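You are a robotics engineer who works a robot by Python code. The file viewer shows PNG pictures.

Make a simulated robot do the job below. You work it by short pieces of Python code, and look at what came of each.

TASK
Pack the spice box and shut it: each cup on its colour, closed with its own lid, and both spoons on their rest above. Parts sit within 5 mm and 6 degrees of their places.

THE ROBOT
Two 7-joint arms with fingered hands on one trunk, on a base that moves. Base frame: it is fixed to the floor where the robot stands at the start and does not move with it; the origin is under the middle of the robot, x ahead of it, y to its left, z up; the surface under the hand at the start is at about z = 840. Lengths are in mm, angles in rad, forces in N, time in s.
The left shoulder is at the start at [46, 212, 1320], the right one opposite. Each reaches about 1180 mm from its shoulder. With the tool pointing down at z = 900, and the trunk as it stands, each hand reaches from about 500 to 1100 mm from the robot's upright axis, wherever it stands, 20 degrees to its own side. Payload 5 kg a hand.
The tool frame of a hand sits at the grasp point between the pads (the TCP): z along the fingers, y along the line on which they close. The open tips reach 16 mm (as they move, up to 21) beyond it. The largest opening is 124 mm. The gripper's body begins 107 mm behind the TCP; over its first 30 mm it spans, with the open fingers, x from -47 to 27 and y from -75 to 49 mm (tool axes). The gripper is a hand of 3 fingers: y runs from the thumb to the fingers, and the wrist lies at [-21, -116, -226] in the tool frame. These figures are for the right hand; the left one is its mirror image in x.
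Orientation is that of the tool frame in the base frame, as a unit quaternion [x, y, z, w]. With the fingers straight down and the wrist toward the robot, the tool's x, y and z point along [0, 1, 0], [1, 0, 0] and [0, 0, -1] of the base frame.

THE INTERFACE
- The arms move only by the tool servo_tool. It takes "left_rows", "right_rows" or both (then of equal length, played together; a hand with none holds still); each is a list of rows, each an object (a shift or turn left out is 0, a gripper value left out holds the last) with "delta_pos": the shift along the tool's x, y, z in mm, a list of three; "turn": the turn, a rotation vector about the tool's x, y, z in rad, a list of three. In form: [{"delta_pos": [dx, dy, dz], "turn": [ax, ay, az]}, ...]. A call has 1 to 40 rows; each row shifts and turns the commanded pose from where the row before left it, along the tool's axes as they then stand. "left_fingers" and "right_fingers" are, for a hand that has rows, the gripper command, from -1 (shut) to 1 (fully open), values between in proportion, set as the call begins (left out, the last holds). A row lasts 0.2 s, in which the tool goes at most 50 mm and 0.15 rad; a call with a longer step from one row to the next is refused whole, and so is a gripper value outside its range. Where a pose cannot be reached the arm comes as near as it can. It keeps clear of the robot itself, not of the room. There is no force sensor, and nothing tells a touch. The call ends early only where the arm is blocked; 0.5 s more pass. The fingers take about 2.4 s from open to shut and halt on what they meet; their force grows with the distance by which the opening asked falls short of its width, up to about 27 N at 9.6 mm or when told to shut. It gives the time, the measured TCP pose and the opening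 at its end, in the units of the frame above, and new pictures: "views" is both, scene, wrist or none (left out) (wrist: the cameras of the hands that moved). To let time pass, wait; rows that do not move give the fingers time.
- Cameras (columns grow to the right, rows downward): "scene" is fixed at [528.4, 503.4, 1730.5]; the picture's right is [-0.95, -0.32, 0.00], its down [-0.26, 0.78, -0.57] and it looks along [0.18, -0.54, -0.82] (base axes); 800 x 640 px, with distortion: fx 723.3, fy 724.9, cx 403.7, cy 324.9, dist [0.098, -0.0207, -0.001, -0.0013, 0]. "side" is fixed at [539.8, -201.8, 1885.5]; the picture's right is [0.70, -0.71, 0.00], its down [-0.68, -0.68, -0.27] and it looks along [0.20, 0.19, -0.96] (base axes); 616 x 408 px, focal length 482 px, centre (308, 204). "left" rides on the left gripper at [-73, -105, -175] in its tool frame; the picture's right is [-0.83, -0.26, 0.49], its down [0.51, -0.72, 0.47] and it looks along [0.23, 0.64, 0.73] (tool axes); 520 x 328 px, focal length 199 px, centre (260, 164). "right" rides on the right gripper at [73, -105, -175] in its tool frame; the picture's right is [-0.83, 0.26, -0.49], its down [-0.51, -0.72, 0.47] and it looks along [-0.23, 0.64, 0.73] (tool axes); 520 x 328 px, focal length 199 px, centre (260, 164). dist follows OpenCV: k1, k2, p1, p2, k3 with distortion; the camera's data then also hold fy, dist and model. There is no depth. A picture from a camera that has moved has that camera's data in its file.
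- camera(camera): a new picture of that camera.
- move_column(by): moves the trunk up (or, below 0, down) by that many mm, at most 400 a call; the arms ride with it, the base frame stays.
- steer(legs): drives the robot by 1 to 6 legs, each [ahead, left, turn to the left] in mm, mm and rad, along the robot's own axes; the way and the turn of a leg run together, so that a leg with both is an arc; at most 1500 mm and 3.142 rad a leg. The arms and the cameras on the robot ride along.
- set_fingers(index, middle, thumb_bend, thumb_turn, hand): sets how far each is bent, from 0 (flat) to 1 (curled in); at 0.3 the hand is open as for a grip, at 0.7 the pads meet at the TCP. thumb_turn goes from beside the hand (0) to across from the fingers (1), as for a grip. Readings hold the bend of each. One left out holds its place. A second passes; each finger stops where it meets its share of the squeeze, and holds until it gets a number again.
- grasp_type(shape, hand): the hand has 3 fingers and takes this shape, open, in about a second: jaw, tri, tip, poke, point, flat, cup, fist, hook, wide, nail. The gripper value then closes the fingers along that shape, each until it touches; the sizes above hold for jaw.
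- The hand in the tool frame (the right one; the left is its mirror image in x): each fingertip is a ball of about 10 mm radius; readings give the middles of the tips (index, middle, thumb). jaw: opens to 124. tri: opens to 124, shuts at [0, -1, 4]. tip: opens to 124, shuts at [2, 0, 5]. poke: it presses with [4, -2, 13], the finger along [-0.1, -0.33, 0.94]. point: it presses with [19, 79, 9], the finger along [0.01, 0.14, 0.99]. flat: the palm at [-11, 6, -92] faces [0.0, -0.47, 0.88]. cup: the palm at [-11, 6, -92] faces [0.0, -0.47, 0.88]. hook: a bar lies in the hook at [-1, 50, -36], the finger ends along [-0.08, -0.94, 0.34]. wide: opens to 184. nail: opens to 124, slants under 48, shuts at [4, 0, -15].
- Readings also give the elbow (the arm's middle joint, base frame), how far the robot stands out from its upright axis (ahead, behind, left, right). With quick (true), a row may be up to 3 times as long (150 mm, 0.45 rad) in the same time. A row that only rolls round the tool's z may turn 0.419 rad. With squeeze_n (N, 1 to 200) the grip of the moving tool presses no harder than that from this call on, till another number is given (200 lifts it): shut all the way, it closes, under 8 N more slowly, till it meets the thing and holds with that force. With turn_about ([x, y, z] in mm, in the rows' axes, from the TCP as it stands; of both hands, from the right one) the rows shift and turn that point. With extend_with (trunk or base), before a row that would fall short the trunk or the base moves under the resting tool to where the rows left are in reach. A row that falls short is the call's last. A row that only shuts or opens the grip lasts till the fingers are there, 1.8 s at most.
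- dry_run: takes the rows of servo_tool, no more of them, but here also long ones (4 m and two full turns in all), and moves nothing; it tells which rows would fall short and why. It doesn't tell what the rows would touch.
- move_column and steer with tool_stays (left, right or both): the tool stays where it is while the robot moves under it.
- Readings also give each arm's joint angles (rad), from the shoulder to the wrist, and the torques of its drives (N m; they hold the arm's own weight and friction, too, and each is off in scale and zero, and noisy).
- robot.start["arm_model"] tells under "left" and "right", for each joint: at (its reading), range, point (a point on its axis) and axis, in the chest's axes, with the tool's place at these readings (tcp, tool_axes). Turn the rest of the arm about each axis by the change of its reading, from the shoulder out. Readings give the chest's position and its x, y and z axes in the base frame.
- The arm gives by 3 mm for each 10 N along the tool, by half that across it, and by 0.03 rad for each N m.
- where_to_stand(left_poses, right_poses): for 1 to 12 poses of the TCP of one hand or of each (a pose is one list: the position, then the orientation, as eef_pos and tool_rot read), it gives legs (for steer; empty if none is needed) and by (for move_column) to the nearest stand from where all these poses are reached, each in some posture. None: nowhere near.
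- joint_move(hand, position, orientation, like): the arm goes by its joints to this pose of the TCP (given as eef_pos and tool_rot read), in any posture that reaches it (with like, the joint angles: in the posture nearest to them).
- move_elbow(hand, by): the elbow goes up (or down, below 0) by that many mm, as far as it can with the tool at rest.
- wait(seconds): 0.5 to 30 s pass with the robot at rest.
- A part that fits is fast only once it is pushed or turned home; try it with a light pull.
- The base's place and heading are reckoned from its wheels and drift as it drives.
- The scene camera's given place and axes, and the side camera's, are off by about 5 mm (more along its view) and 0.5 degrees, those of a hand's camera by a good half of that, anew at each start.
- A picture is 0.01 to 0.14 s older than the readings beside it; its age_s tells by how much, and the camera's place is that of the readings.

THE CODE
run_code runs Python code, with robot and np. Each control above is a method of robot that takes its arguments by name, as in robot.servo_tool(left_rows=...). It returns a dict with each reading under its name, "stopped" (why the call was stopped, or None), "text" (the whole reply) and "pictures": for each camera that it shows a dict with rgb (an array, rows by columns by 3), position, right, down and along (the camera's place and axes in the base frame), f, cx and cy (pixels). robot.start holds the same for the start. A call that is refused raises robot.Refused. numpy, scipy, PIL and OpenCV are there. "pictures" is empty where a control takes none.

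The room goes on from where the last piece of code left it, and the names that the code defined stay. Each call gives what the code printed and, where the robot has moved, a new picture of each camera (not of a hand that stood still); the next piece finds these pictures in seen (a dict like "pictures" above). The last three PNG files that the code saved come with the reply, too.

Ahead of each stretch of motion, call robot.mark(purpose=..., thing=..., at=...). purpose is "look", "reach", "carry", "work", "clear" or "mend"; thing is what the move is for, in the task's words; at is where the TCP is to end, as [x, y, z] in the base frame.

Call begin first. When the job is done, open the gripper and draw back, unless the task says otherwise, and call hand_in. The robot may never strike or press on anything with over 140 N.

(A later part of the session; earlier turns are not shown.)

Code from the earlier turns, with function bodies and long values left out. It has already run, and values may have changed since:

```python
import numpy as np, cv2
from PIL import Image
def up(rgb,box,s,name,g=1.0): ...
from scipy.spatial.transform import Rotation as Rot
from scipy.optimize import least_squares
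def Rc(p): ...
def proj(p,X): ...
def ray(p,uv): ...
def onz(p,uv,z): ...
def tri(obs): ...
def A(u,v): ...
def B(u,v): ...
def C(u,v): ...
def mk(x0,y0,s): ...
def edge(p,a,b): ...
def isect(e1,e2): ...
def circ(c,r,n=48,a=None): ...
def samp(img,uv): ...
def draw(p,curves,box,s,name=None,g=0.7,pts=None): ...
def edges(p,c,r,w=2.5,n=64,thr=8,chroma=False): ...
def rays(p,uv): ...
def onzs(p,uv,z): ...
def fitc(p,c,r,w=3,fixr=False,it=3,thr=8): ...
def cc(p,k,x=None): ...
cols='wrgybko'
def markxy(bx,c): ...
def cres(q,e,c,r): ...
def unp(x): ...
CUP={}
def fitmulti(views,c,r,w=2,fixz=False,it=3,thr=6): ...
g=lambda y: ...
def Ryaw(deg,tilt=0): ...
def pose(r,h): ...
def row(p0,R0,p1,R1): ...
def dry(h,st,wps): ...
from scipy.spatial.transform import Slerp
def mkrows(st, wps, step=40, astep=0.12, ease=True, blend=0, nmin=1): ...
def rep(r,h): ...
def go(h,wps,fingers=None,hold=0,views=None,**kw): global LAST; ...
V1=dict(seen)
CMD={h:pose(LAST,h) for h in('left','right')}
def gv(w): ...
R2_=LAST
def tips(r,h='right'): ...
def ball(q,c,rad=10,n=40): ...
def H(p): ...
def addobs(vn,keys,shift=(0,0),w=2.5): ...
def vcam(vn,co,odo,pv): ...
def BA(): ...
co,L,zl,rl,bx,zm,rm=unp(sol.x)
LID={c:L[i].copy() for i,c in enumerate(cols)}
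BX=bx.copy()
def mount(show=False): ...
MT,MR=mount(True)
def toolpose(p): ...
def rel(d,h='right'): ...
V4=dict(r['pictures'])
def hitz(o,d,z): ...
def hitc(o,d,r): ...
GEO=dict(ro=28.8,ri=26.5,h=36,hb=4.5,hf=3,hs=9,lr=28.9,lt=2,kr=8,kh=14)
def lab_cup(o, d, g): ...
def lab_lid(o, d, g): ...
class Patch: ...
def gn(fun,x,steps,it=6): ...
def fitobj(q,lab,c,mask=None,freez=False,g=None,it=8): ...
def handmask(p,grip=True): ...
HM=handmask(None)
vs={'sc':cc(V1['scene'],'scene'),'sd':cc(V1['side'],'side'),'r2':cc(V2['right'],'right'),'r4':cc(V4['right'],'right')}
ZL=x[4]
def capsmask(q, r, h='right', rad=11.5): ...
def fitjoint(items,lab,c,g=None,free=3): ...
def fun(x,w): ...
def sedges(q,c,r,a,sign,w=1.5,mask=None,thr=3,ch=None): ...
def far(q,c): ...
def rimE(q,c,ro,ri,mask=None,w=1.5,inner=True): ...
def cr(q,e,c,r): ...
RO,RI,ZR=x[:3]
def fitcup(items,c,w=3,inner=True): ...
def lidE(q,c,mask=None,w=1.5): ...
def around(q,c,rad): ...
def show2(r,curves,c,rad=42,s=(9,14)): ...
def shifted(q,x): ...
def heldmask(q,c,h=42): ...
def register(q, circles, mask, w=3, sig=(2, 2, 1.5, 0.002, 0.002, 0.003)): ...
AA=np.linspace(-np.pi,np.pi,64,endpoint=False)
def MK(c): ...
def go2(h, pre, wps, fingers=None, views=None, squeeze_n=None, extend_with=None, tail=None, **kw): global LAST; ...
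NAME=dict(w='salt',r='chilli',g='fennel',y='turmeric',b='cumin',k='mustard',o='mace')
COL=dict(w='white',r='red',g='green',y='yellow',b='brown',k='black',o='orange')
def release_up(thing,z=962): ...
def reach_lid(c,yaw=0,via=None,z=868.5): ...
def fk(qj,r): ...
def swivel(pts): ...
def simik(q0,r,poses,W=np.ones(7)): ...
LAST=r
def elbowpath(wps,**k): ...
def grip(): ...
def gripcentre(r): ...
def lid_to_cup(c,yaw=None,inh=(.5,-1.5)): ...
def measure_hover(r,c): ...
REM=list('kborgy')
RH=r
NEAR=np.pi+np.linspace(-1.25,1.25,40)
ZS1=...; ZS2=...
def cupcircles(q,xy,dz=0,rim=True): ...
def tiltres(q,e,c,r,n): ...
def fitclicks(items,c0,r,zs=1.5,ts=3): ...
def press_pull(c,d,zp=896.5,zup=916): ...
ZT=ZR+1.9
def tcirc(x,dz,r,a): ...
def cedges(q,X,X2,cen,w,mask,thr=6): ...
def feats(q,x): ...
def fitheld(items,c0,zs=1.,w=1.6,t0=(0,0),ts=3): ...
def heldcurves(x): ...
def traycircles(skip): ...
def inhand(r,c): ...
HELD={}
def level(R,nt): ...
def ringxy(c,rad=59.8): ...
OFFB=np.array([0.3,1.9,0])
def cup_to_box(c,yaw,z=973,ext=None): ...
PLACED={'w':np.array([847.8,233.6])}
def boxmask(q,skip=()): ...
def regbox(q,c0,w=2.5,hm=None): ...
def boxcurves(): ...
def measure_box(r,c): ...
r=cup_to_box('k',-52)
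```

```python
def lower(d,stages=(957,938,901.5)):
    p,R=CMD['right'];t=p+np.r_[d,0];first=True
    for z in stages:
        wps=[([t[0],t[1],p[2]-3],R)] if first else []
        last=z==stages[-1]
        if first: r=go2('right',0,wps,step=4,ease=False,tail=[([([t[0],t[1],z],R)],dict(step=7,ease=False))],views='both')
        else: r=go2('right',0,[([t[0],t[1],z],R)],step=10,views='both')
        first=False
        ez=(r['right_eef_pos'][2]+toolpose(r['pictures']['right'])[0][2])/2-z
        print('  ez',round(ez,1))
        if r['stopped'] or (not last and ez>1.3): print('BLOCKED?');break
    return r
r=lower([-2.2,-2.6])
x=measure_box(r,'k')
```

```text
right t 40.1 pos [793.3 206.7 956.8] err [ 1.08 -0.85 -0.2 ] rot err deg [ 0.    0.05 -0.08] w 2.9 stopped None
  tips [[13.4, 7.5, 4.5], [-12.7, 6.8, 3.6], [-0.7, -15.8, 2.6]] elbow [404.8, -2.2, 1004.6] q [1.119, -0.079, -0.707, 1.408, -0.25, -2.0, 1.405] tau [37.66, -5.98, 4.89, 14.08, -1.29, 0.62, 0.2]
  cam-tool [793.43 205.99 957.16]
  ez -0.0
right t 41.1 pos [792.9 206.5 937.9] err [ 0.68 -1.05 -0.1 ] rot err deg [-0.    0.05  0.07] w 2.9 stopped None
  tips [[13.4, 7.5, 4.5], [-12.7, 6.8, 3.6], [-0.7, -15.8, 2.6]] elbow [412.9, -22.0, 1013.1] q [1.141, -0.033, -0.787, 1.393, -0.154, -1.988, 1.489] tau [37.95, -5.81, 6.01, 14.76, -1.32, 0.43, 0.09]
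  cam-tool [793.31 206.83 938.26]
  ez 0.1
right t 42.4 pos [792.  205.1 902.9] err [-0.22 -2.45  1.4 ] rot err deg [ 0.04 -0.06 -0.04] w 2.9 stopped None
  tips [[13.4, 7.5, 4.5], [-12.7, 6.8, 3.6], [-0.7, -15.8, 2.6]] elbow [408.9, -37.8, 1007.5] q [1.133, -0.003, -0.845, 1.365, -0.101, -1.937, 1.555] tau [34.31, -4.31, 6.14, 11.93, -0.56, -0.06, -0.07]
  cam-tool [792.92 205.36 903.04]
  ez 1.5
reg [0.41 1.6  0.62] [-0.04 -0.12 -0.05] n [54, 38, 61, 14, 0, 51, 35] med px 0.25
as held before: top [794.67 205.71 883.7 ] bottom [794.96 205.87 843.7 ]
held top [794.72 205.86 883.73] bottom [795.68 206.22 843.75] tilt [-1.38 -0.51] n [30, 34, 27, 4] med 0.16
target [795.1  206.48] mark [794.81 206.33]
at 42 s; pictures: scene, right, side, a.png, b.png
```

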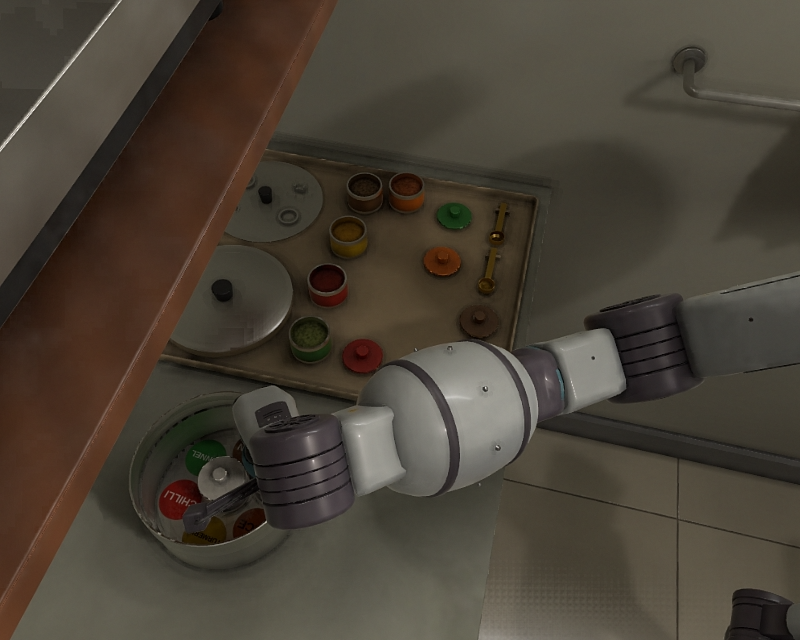

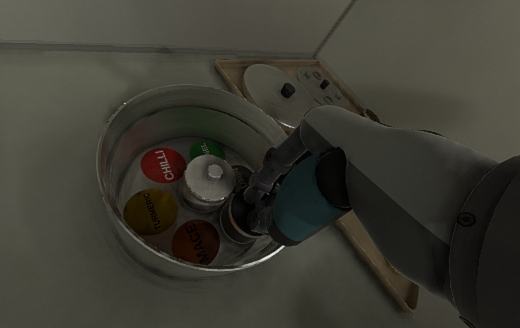

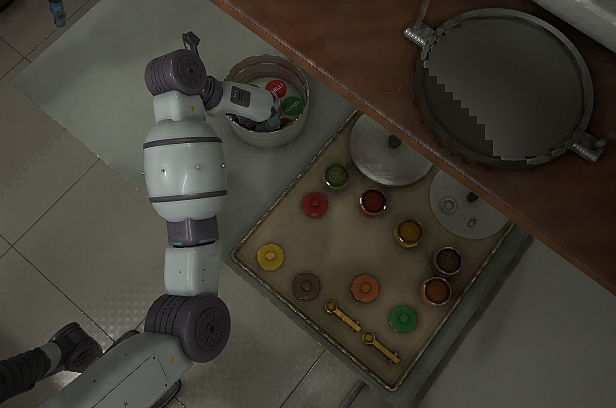

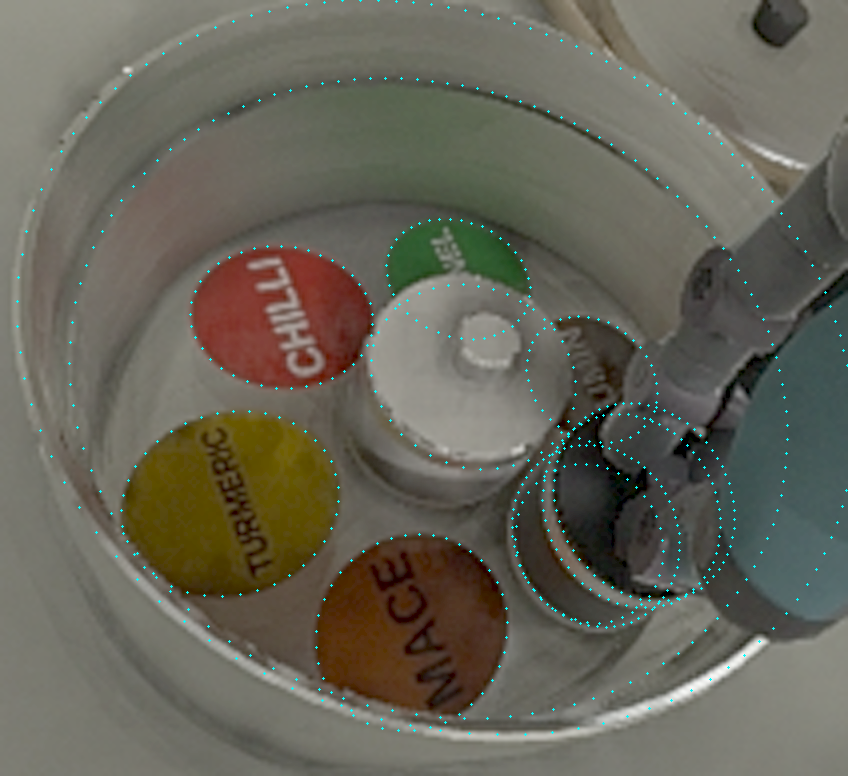

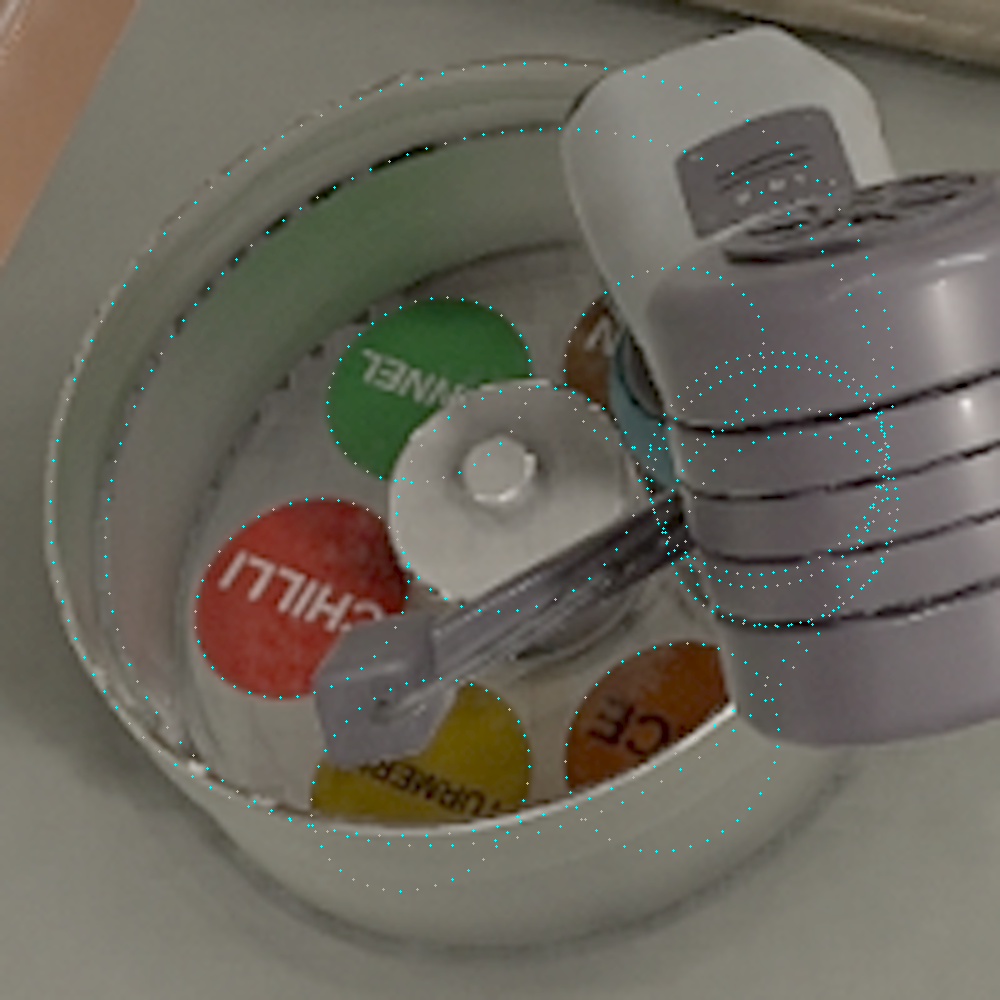

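```python
PLACED['k']=np.array([795.0,206.0]);REM.remove('k');RB=LAST
def simchain(q0,st,chain):
    for name,wps in chain:
        _,o=mkrows(st,wps);s=simik(q0,LAST,o);E=np.array([p[3] for _,p in s]);i=np.argmin(E[:,1]);q0=s[-1][0];st=o[-1]
        print(' ',name,'elbow right',E[i],'swivel',round(swivel(s[-1][1])),'q',q0)
    return q0,st
for yw in (0,-30,-50):
    print('yaw',yw)
    simchain(LAST['right_joint angles'],CMD['right'],[('lid b',[([793,207,970],Ryaw(-52)),([620,-122,950],Ryaw(yw)),([620,-122,868],Ryaw(yw))]),('cup b',[([865,-299,915],Ryaw(yw))]),('lid o',[([704,-214,868],Ryaw(yw))]),('lid g',[([714,-314,868],Ryaw(yw))])])
def solve_sw(P_,R_,sw,q0):
    def f(qj):
        p,R,pts,_=fk(qj,LAST);return np.r_[(p-P_)/300,Rot.from_matrix(R@R_.T).as_rotvec(),np.radians(swivel(pts)-sw)]
    return least_squares(f,q0).x
for sw in(-10,-20):
    ql=solve_sw(np.array([620,-122,950.]),Ryaw(0),sw,R2_['right_joint angles']);print('like',sw,ql)
    simchain(ql,(np.array([620,-122,950.]),Ryaw(0)),[('lid b',[([620,-122,868],Ryaw(0))]),('cup b',[([865,-299,915],Ryaw(0))]),('lid o',[([704,-214,868],Ryaw(0))]),('lid g',[([714,-314,868],Ryaw(0))])])
_,o=mkrows(CMD['right'],[([792,207.5,975],CMD['right'][1])]);qa=simik(LAST['right_joint angles'],LAST,o)[-1][0]
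for u in np.linspace(0,1,9):
    p,R,pts,_=fk(qa*(1-u)+ql*u,LAST);print(p,R[:,2],pts[5])
```

```text
yaw 0
  lid b elbow right [ 189.28 -431.51 1044.92] swivel -61 q [ 0.62  0.88 -0.54  2.11  0.49 -1.3   0.78]
  cup b elbow right [ 173.82 -423.97 1027.9 ] swivel -54 q [ 1.08  0.76 -0.54  1.33  0.79 -1.13  0.22]
  lid o elbow right [ 194.11 -432.75 1049.16] swivel -63 q [ 0.72  0.91 -0.5   1.85  0.65 -1.16  0.58]
  lid g elbow right [ 174.08 -462.83 1083.82] swivel -68 q [ 0.7   1.01 -0.45  1.72  0.81 -1.03  0.43]
yaw -30
  lid b elbow right [ 220.09 -373.6   995.81] swivel -52 q [ 0.65  0.73 -0.56  2.12  0.21 -1.68  1.19]
  cup b elbow right [ 223.3  -375.27  999.16] swivel -49 q [ 1.06  0.67 -0.51  1.38  0.4  -1.35  0.79]
  lid o elbow right [ 214.96 -389.43 1008.85] swivel -55 q [ 0.73  0.78 -0.49  1.88  0.32 -1.5   1.05]
  lid g elbow right [ 190.72 -427.73 1040.68] swivel -60 q [ 0.7   0.89 -0.41  1.78  0.44 -1.35  0.96]
yaw -50
  lid b elbow right [ 228.74 -327.89  961.95] swivel -46 q [ 0.68  0.62 -0.57  2.07  0.08 -1.92  1.41]
  cup b elbow right [ 262.44 -335.16  986.98] swivel -45 q [ 1.09  0.59 -0.51  1.34  0.21 -1.54  1.08]
  lid o elbow right [ 239.22 -350.67  985.72] swivel -49 q [ 0.77  0.67 -0.49  1.84  0.17 -1.74  1.29]
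  lid g elbow right [ 215.66 -392.86 1012.86] swivel -53 q [ 0.73  0.78 -0.4   1.76  0.26 -1.6   1.21]
like -10 [ 0.54  0.19  0.08  2.19  0.21 -1.77  0.05]
  lid b elbow right [ 174.55 -156.05  866.19] swivel -10 q [ 0.43  0.17  0.07  2.11  0.18 -1.57  0.03]
  cup b elbow right [ 346.61 -226.2   981.53] swivel -11 q [ 0.97  0.33  0.12  1.33  0.34 -1.38 -0.19]
  lid o elbow right [ 334.42 -224.16  970.16] swivel -13 q [ 0.59  0.26  0.15  1.85  0.3  -1.5  -0.07]
  lid g elbow right [ 208.57 -242.54  904.31] swivel -16 q [ 0.62  0.36  0.25  1.72  0.42 -1.46 -0.18]
like -20 [ 0.54  0.34 -0.01  2.19  0.3  -1.73  0.21]
  lid b elbow right [ 169.04 -222.    883.05] swivel -21 q [ 0.42  0.32 -0.03  2.11  0.26 -1.54  0.18]
  cup b elbow right [ 335.8  -263.24  991.99] swivel -20 q [ 0.97  0.43 -0.    1.33  0.44 -1.35 -0.1 ]
  lid o elbow right [ 323.32 -263.23  981.38] swivel -23 q [ 0.57  0.4   0.04  1.85  0.39 -1.45  0.07]
  lid g elbow right [ 191.03 -294.65  923.88] swivel -26 q [ 0.59  0.49  0.14  1.72  0.52 -1.39 -0.05]
[792.  207.5 975. ] [ 0.04  0.01 -1.  ] [ 694.1   283.19 1197.21]
[775.13 182.06 957.04] [-0.05  0.08 -1.  ] [ 688.66  230.23 1191.33]
[758.08 150.27 944.08] [-0.11  0.13 -0.99] [ 679.19  173.81 1184.74]
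[740.27 112.57 935.26] [-0.15  0.16 -0.98] [ 664.55  115.5  1178.06]
[721.    69.85 930.12] [-0.16  0.17 -0.97] [ 643.99   57.02 1172.19]
[699.62  23.38 928.63] [-0.15  0.16 -0.98] [ 617.24    0.17 1168.14]
[675.69 -25.27 931.1 ] [-0.11  0.13 -0.98] [ 584.52  -53.27 1166.89]
[649.08 -74.35 938.03] [-0.06  0.08 -0.99] [ 546.51 -101.61 1169.18]
[ 620. -122.  950.] [ 0.  0. -1.] [ 504.25 -143.39 1175.47]
at 42 s; pictures: none, as the robot has not moved
```

```python
def release_rise(thing,z=1000,w=14):
    p,R=CMD['right'];robot.mark(purpose='clear',thing=thing,at=[p[0],p[1],z])
    return go2('right',2,[([p[0],p[1],p[2]+14],R)],step=7,ease=False,fingers=gv(w),tail=[([([p[0],p[1],z],R)],dict(step=30,ease=False))])
def jmove(P_,R_,sw=-18,zmin=None,q0=None):
    global LAST
    ql=solve_sw(np.array(P_,float),R_,sw,q0 if q0 is not None else R2_['right_joint angles']);qa=np.array(LAST['right_joint angles'])
    for u in np.linspace(0,1,41):
        p,R,pts,_=fk(qa*(1-u)+ql*u,LAST)
        lim=962 if np.linalg.norm(p[:2]-BX[:2])<165 else (zmin or 912)
        if p[2]<lim or pts[5][2]>1290 or pts[3][1]<-350: print('path too near',u,p,pts[5],pts[3]);return None
    r=robot.joint_move(hand='right',position=[float(v) for v in P_],orientation=Rot.from_matrix(R_).as_quat().tolist(),like=ql.tolist())
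    LAST=r;CMD['right']=(np.array(P_,float),R_);rep(r,'right');print('  like',ql)
    return r
def fetch_lid(c,yaw=0,sw=-18,zh=945,z=868.0):
    Rg=Ryaw(yaw);t=np.r_[LID[c],z]+Rg@np.array([0,.5,0])
    robot.mark(purpose='reach',thing=COL[c]+' lid',at=t.tolist())
    r=jmove([t[0],t[1],zh],Rg,sw)
    if r is None or r['stopped']: return None
    r=go2('right',0,[([t[0],t[1],884],Rg)],step=22,ease=False,fingers=gv(22),tail=[([(t,Rg)],dict(step=6,ease=False))],views='both')
    show2(r,[circ(np.r_[LID[c],ZL],28.9,40)],np.r_[LID[c],ZL+15],rad=38)
    return r
for c in 'bog':
    print(c,LID[c],fitjoint([(cc(RH['pictures']['right'],'right'),HM),(cc(V1['scene'],'scene'),None)] if c!='b' else [(vs['r2'],HM),(vs['r4'],HM),(cc(V4['scene'],'scene'),None)],lab_lid,np.r_[LID[c],ZL]))
r=release_rise('mustard cup')
if not r['stopped']: r=fetch_lid('b')
```

```text
b [ 619.89 -122.41] (array([ 619.42, -122.7 ,  847.13]), np.float64(2.9))
o [ 704.28 -214.29] (array([ 703.1 , -212.71,  850.09]), np.float64(3.4))
g [ 713.54 -313.58] (array([ 713.4 , -313.34,  847.97]), np.float64(2.7))
right t 45.3 pos [787.7 206.6 999.4] err [-4.52 -0.95 -0.6 ] rot err deg [0.32 0.16 0.07] w 13.8 stopped None
  tips [[13.0, 16.6, 4.5], [-13.0, 15.9, 4.6], [0.9, -16.9, 3.7]] elbow [388.3, 48.4, 997.7] q [1.072, -0.206, -0.525, 1.449, -0.483, -2.012, 1.206] tau [37.19, -7.38, 1.5, 14.71, -1.12, 0.77, 0.15]
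path too near 0.17500000000000002 [772.29 148.58 961.75] [ 686.41  192.17 1197.16] [360.56   5.13 962.43]
at 45 s; pictures: scene, right, side
```

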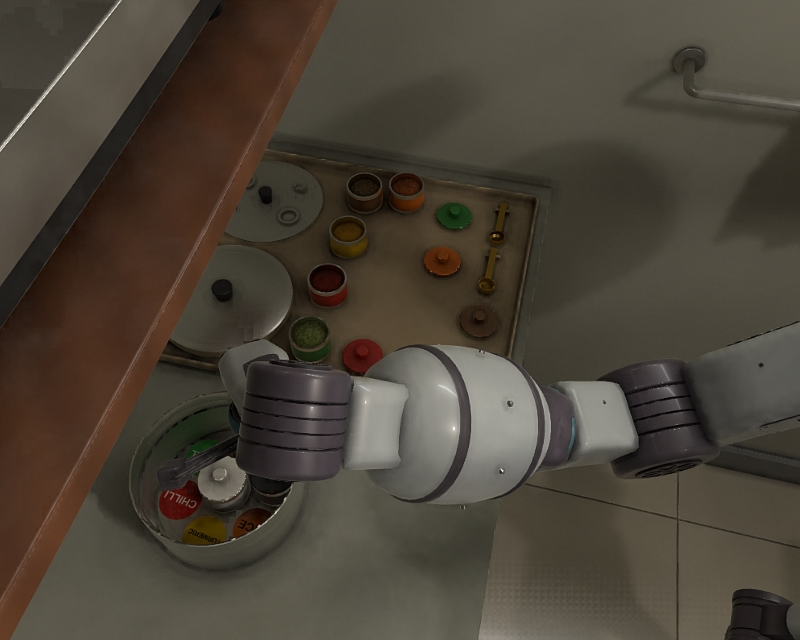

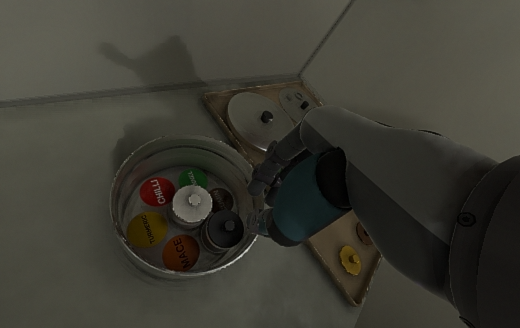

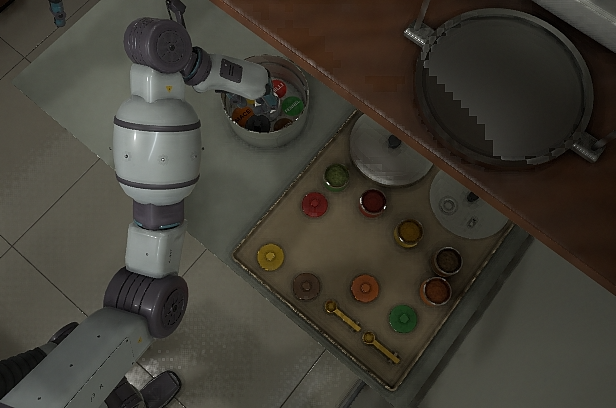

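```python
def jpath(P_,R_,sw=-18,q0=None,qa=None):
    ql=solve_sw(np.array(P_,float),R_,sw,q0 if q0 is not None else R2_['right_joint angles']);qa=np.array(LAST['right_joint angles'] if qa is None else qa)
    X=[fk(qa*(1-u)+ql*u,LAST) for u in np.linspace(0,1,41)];Pp=np.array([x[0] for x in X]);nb=np.linalg.norm(Pp[:,:2]-BX[:2],axis=1)<150
    return ql,(Pp[nb,2].min() if nb.any() else 2000),Pp[:,2].min(),max(x[2][5][2] for x in X),min(x[2][3][1] for x in X)
def jmove(P_,R_,sw=-18,q0=None):
    global LAST
    ql,zb,zmin,zw,ey=jpath(P_,R_,sw,q0);print('path',round(zb),round(zmin),round(zw),round(ey))
    if zb<957 or zmin<912 or zw>1290 or ey<-350: print('path too near');return None
    r=robot.joint_move(hand='right',position=[float(v) for v in P_],orientation=Rot.from_matrix(R_).as_quat().tolist(),like=ql.tolist())
    LAST=r;CMD['right']=(np.array(P_,float),R_);rep(r,'right');print('  like',ql)
    return r
r=fetch_lid('b',zh=985)
```

```text
path 960 948 1222 -216
right t 49.3 pos [ 646.  -113.7  980.7] err [25.61  8.71 -4.3 ] rot err deg [ 0.57 -0.89 -4.05] w 13.8 stopped stopped (right hand): the arm was blocked; the commanded pose is now the measured one
  tips [[13.0, 16.6, 4.5], [-13.0, 15.9, 4.6], [0.9, -16.9, 3.7]] elbow [219.1, -401.7, 1026.9] q [0.764, 0.812, -0.436, 2.169, 0.553, -1.557, 0.77] tau [23.77, 15.99, 11.51, 8.36, -0.55, 1.0, 0.06]
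  like [ 0.6   0.32  0.01  2.21  0.31 -1.82  0.19]
at 49 s; pictures: scene, right, side
```

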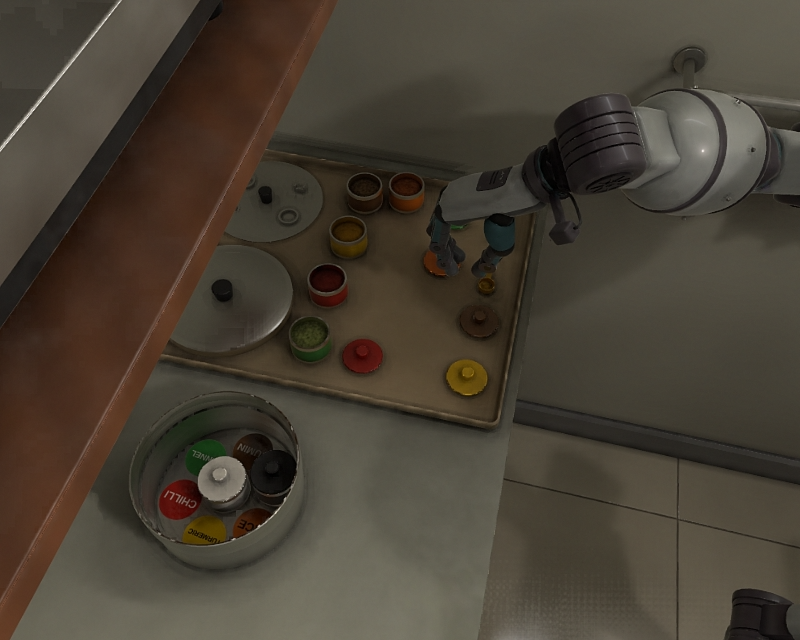

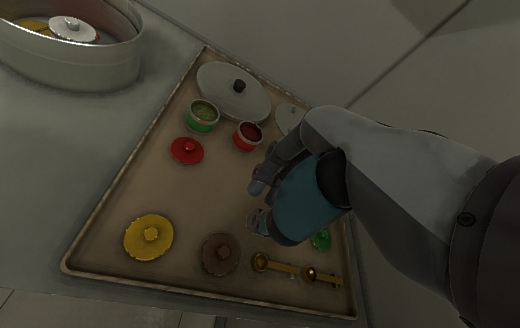

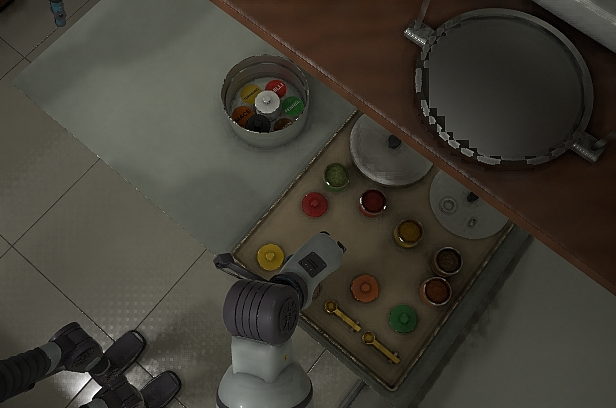

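```python
print(LAST['text'])
up(seen['scene']['rgb'],(560,0,800,280),4,'a.png',0.6)
qs=cc(V4['scene'],'scene')
wall=lambda x:-430+(x-529)*.105-12
for uv,off in [((689,60),0),((689,92),60),((795,104),60)]:
    d=ray(qs,uv);t=least_squares(lambda t:(qs['position']+t[0]*d)[1]-wall((qs['position']+t[0]*d)[0])-off,[1000]).x[0];print(uv,qs['position']+t*d)
```

```text
time: 49.3
left_eef_pos: [700.0, 598.2, 1039.2]
left_tool_rot: [0.707, 0.707, 0.0, 0.0]
left_width: 123.6
left_shape: jaw
left_bend: [0.3, 0.3, 0.3, 0.97]
left_fingertips: [[-8.7, 71.0, 3.7], [15.9, 71.6, 5.6], [0.5, -72.3, 3.2]]
left_joint angles: [0.749, 0.771, -0.002, 1.887, 0.747, -1.578, 0.22]
left_joint torques: [17.47, 16.66, 16.81, 5.56, -0.71, 1.26, -0.07]
left_elbow: [222.1, 690.4, 1019.8]
right_eef_pos: [646.0, -113.7, 980.7]
right_tool_rot: [0.732, 0.682, 0.009, 0.002]
right_width: 13.8
right_shape: tri
right_bend: [0.65, 0.66, 0.65, 1.0]
right_fingertips: [[13.0, 16.6, 4.5], [-13.0, 15.9, 4.6], [0.9, -16.9, 3.7]]
right_joint angles: [0.764, 0.812, -0.436, 2.169, 0.553, -1.557, 0.77]
right_joint torques: [23.77, 15.99, 11.51, 8.36, -0.55, 1.0, 0.06]
right_elbow: [219.1, -401.7, 1026.9]
trunk travel left (down, up): [-506.0, 58.0]
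robot x, y, heading: [-1.7, 147.0, -0.004]
stands out: [794.0, 260.0, 635.0, 644.0]
chest position: [28.5, 147.1, 1325.9]
chest axes: [[0.9476, -0.0016, -0.3196], [0.0015, 1.0, -0.0004], [0.3196, -0.0001, 0.9476]]
stopped (right hand): the arm was blocked; the commanded pose is now the measured one
(689, 60) [ 439.51 -451.4  1104.47]
(689, 92) [ 430.08 -392.39 1098.53]
(795, 104) [ 300.41 -406.   1099.76]
at 49 s; pictures: a.png
```

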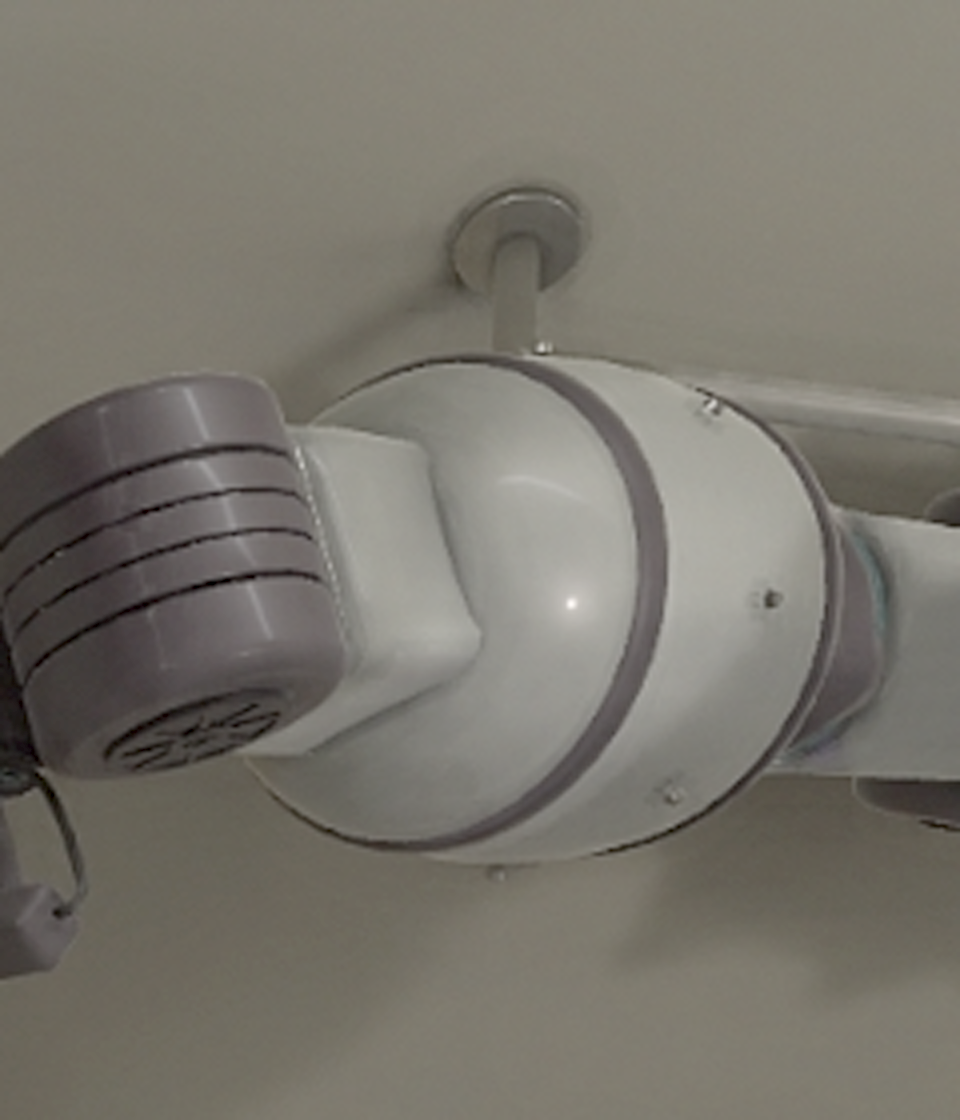

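```python
robot.mark(purpose='mend',thing='elbow away from the wall rail',at=[646,-114,981])
def elbow_for(sw):
    p,R,pts,_=fk(LAST['right_joint angles'],LAST);q1=solve_sw(p,R,sw,LAST['right_joint angles']);e1=fk(q1,LAST)[2][3]
    print('swivel now',round(swivel(pts)),'to',e1,'q',q1);return float(e1[2]-pts[3][2])
RBUMP=LAST
by=elbow_for(-18);print(by)
r=robot.move_elbow(hand='right',by=by);LAST=r
pa,Ra=pose(RBUMP,'right');pb,Rb=pose(r,'right')
CMD['right']=((pa+pb)/2,Rot.from_matrix([Ra,Rb]).mean().as_matrix());rep(r,'right');print(swivel(fk(r['right_joint angles'],r)[2]))
```

```text
swivel now -53 to [ 215.52 -209.45  894.3 ] q [ 0.62  0.31 -0.03  2.17  0.25 -1.78  0.26]
-131.26189129499357
right t 51.1 pos [ 646.5 -114.   980.9] err [ 0.25 -0.15  0.1 ] rot err deg [ 0.12 -0.05  0.04] w 13.8 stopped None
  tips [[13.0, 16.6, 4.5], [-13.0, 15.9, 4.6], [0.9, -16.9, 3.7]] elbow [215.3, -214.9, 898.7] q [0.625, 0.325, -0.042, 2.168, 0.26, -1.772, 0.276] tau [24.06, 9.54, 4.34, 12.01, -0.23, 1.18, 0.13]
-19.04952195937207
at 51 s; pictures: scene, side
```

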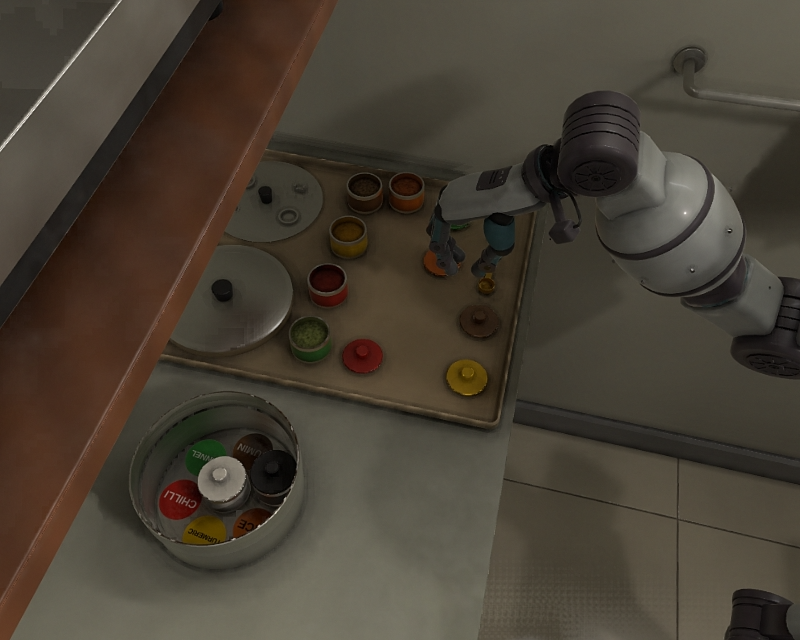

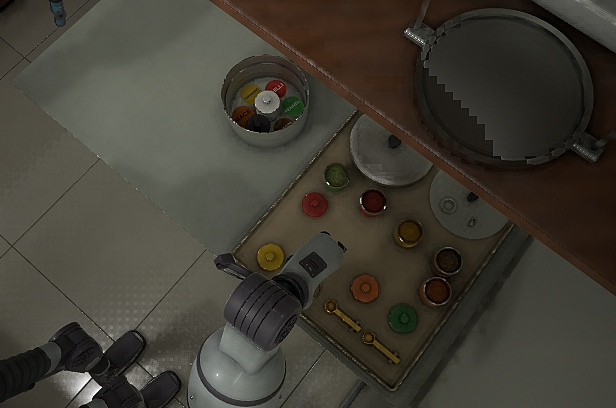

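```python
pic=robot.camera(camera='right')['pictures']['right'];q=cc(pic,'right');q2=register(q,traycircles(None),HM,w=2.5);print(toolpose(pic)[0])
sh=q2['position']-q['position']
def down_to_lid(c,yaw=0,z=867.6,off=(0,0,0),wps0=()):
    Rg=Ryaw(yaw);t=np.r_[LID[c],z]+Rg@np.array([0,.3,0])+off
    robot.mark(purpose='reach',thing=COL[c]+' lid',at=t.tolist())
    wps=list(wps0)+[([t[0],t[1],925],Rg),([t[0],t[1],884],Rg)]
    if elbowpath(wps)[1]<-335: print('elbow too far out');return None
    r=go2('right',0,wps,step=32,blend=20,fingers=gv(22),tail=[([(t,Rg)],dict(step=6,ease=False))],views='both')
    show2(r,[circ(np.r_[LID[c],ZL],28.9,40)],np.r_[LID[c],ZL+15],rad=38)
    return r
if np.linalg.norm(sh[:2])<2.5: r=down_to_lid('b')
```

```text
reg [-0.11  0.7  -0.35] [ 0.14 -0.11  0.01] n [58, 0, 0, 0, 64, 64, 28, 64, 64, 0] med px 0.23
[ 644.76 -115.95  980.95]
elbow most right [ 170.48 -225.36  885.22] end [ 136.31 -223.38  876.21] q [ 0.44  0.34 -0.03  2.13  0.28 -1.57  0.2 ]
right t 53.0 pos [ 621.  -126.5  868.8] err [ 0.81 -4.09  1.2 ] rot err deg [ 0.    0.   -0.08] w 21.2 stopped None
  tips [[12.6, 20.6, 4.6], [-12.8, 19.7, 5.4], [-0.1, -21.4, 3.3]] elbow [128.3, -222.8, 877.3] q [0.422, 0.344, -0.035, 2.112, 0.272, -1.531, 0.202] tau [18.76, 9.41, 3.38, 14.58, -0.1, 1.15, 0.26]
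  cam-tool [ 619.29 -123.67  868.04]
at 53 s; pictures: scene, right, side, a.png, b.png
```

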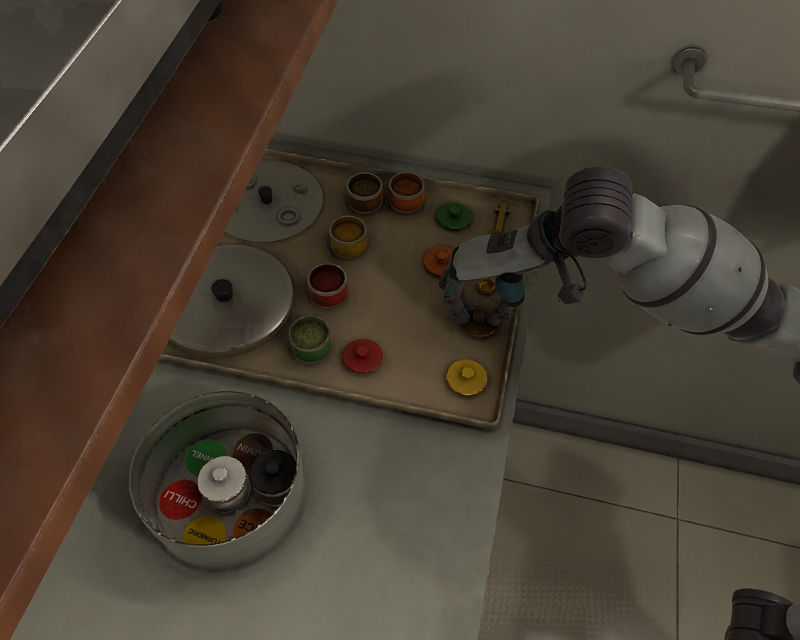

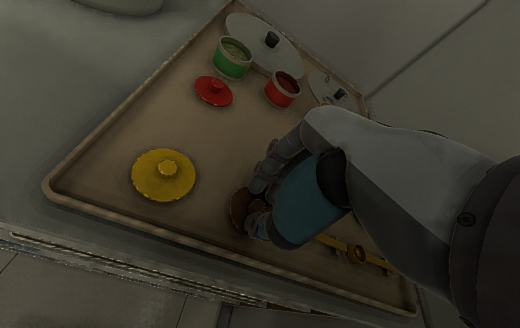

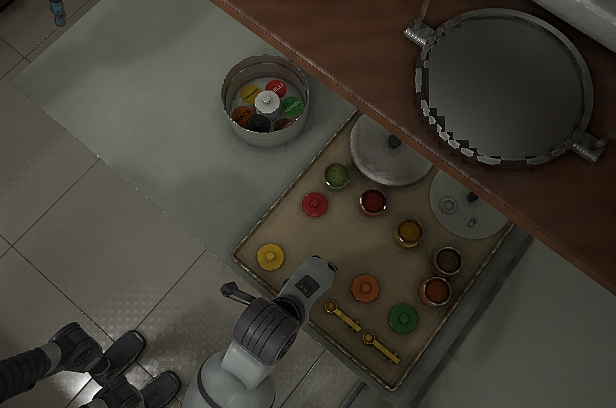

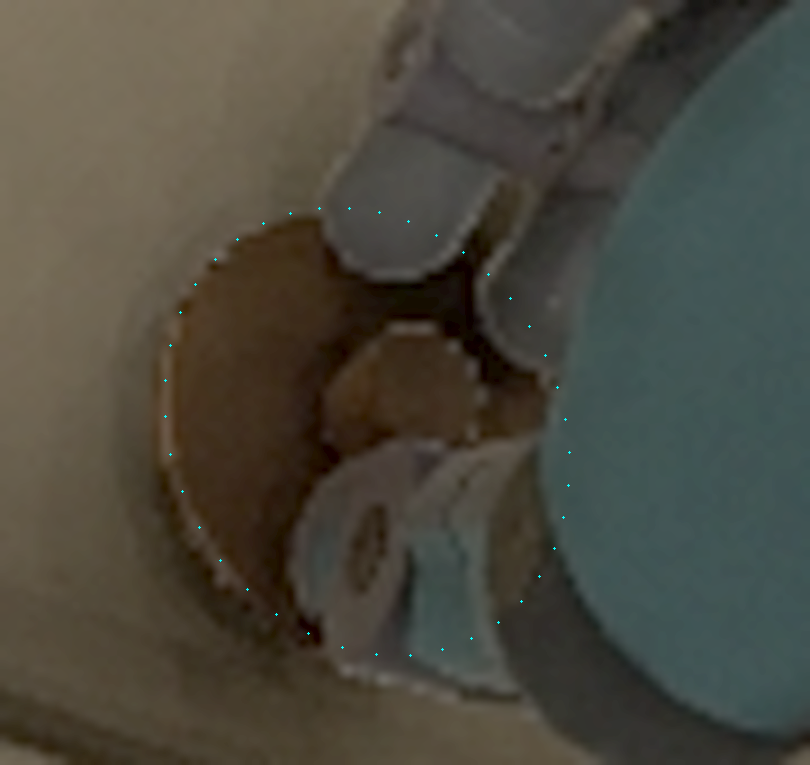

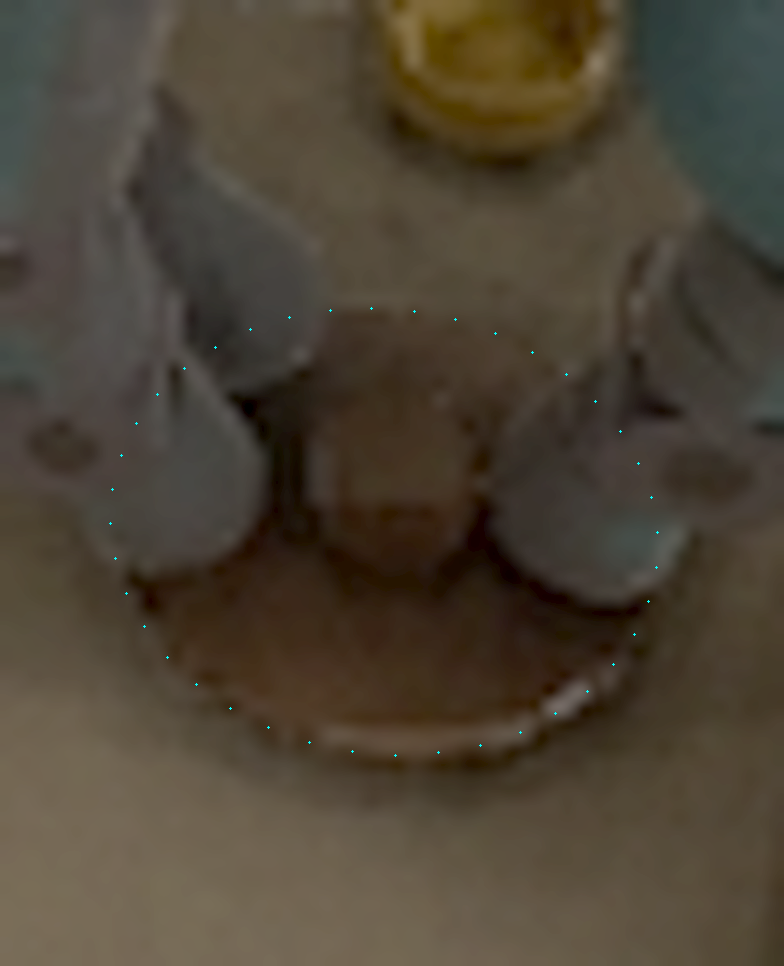

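```python
def grip(d=None):
    if d is None: return go('right',[],fingers=-1,hold=2,squeeze_n=20)
    return go('right',[rel(d)],fingers=-1,hold=2,squeeze_n=20)
OFF=np.array([.5,1.5,0])
def lid_to_cup(c,yaw=None,inh=(0,0),zh=913.5):
    p,R=CMD['right'];Rg=R if yaw is None else Ryaw(yaw)
    t=np.r_[CUP[c][:2],zh]+OFF-Rg@np.array([*inh,0])
    robot.mark(purpose='carry',thing=COL[c]+' lid onto the '+NAME[c]+' cup',at=[t[0],t[1],903])
    wps=[([p[0],p[1],928],R),([t[0],t[1],928],Rg),(t,Rg)]
    if elbowpath(wps)[1]<-335: print('elbow too far out');return None
    return go2('right',0,wps,step=30,blend=18,views='both')
def measure_hover(r,c):
    V=r['pictures'];q=cc(V['right'],'right');qs=cc(V['scene'],'scene');ms=capsmask(qs,r)
    tp,Rt=toolpose(V['right']);c0=tp+Rt@np.array([0,0,19.])
    q2=register(q,cupcircles(q,CUP[c],rim=False)+traycircles(c),HM|heldmask(q,c0,2),w=1.8)
    c1=c0+q2['position']-q['position'];print('tool+19',c1,'cup',CUP[c])
    def fl(items,z):
        x=np.r_[c1[:2],z]
        for it in range(4):
            E=[(qq,dz,sedges(qq,x+[0,0,dz],GEO['lr'],far(qq,x)+a,sg,2.6 if it==0 else 1.2,m,4)) for qq,m in items for dz,a,sg in[(-1.9,np.pi+np.linspace(-1,1,36),-1),(0,np.r_[np.linspace(.5,1.6,14),-np.linspace(.5,1.6,14)],0)]]
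            s=least_squares(lambda y:np.concatenate([cr(qq,e,np.r_[y,z+dz],GEO['lr']) for qq,dz,e in E]),x[:2],loss='cauchy',f_scale=.3);x[:2]=s.x
        return x,[len(e[2]) for e in E],round(float(np.median(abs(s.fun))),2)
    a=fl([(q2,HM)],c1[2]);b=fl([(qs,ms)],c1[2]);j=fl([(q2,HM),(qs,ms)],c1[2]);print('hand',a,'\nscene',b,'\njoint',j)
    cur=[circ(j[0],GEO['lr'],40),circ(np.r_[CUP[c][:2],ZS1],RO,40),circ(np.r_[CUP[c][:2],ZS2],RO,40)]
    for qq,n,s in((q2,'a.png',10),(qs,'b.png',14)):
        b_=around(qq,CUP[c],35);Image.fromarray(np.hstack([draw(qq,cur,b_,s,g=.5),draw(qq,[],b_,s,g=.5)])).save(n)
    print('suggest',CUP[c][:2]-j[0][:2])
    return CUP[c][:2]-j[0][:2]
r=grip([0,1.5,-1.2]);print(gripcentre(r))
if r['right_width']<10 and gripcentre(r)[1]>13.5:
    r=lid_to_cup('b',-12);print(gripcentre(r));d=measure_hover(r,'b')
```

```text
right t 54.1 pos [ 621.  -122.4  868. ] err [ 0.81 -1.49  1.6 ] rot err deg [-0.24 -0.24 -0.  ] w 3.4 stopped None
  tips [[11.8, 9.0, 5.6], [-13.2, 8.3, 5.4], [0.5, -19.9, 3.5]] elbow [125.8, -224.2, 875.0] q [0.422, 0.342, -0.037, 2.114, 0.269, -1.529, 0.204] tau [14.72, 9.52, 2.48, 12.93, 0.06, 0.22, 0.0]
(array([-0.38, -2.9 ]), np.float64(17.024530502587805))
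elbow most right [ 327.26 -249.18  978.67] end [ 335.47 -247.76  984.78] q [ 0.95  0.39 -0.01  1.36  0.28 -1.36  0.12]
right t 57.6 pos [ 864.3 -298.5  913.4] err [-1.52 -0.79 -0.1 ] rot err deg [-0.18 -0.14  0.07] w 3.7 stopped None
  tips [[12.9, 8.6, 5.3], [-12.3, 8.2, 4.2], [0.5, -15.8, 2.8]] elbow [335.6, -251.3, 984.8] q [0.951, 0.396, -0.003, 1.372, 0.276, -1.363, 0.117] tau [35.6, 13.23, 3.9, 16.75, 0.02, 1.26, 0.24]
  cam-tool [ 864.04 -299.41  915.39]
(array([ 0.44, -0.42]), np.float64(15.381439247091931))
reg [ 0.09  0.39 -1.17] [-0.07  0.1   0.1 ] n [30, 27, 0, 64, 0, 40, 0, 0, 0, 63] med px 0.17
tool+19 [ 864.19 -299.08  895.22] cup [ 865.32 -299.21  881.98]
hand (array([ 865.28, -298.65,  895.22]), [28, 3], 0.32) 
scene (array([ 864.81, -297.02,  895.22]), [34, 5], 0.28) 
joint (array([ 864.79, -298.5 ,  895.22]), [27, 3, 30, 3], 0.37)
suggest [ 0.53 -0.71]
at 58 s; pictures: scene, right, side, a.png, b.png
```

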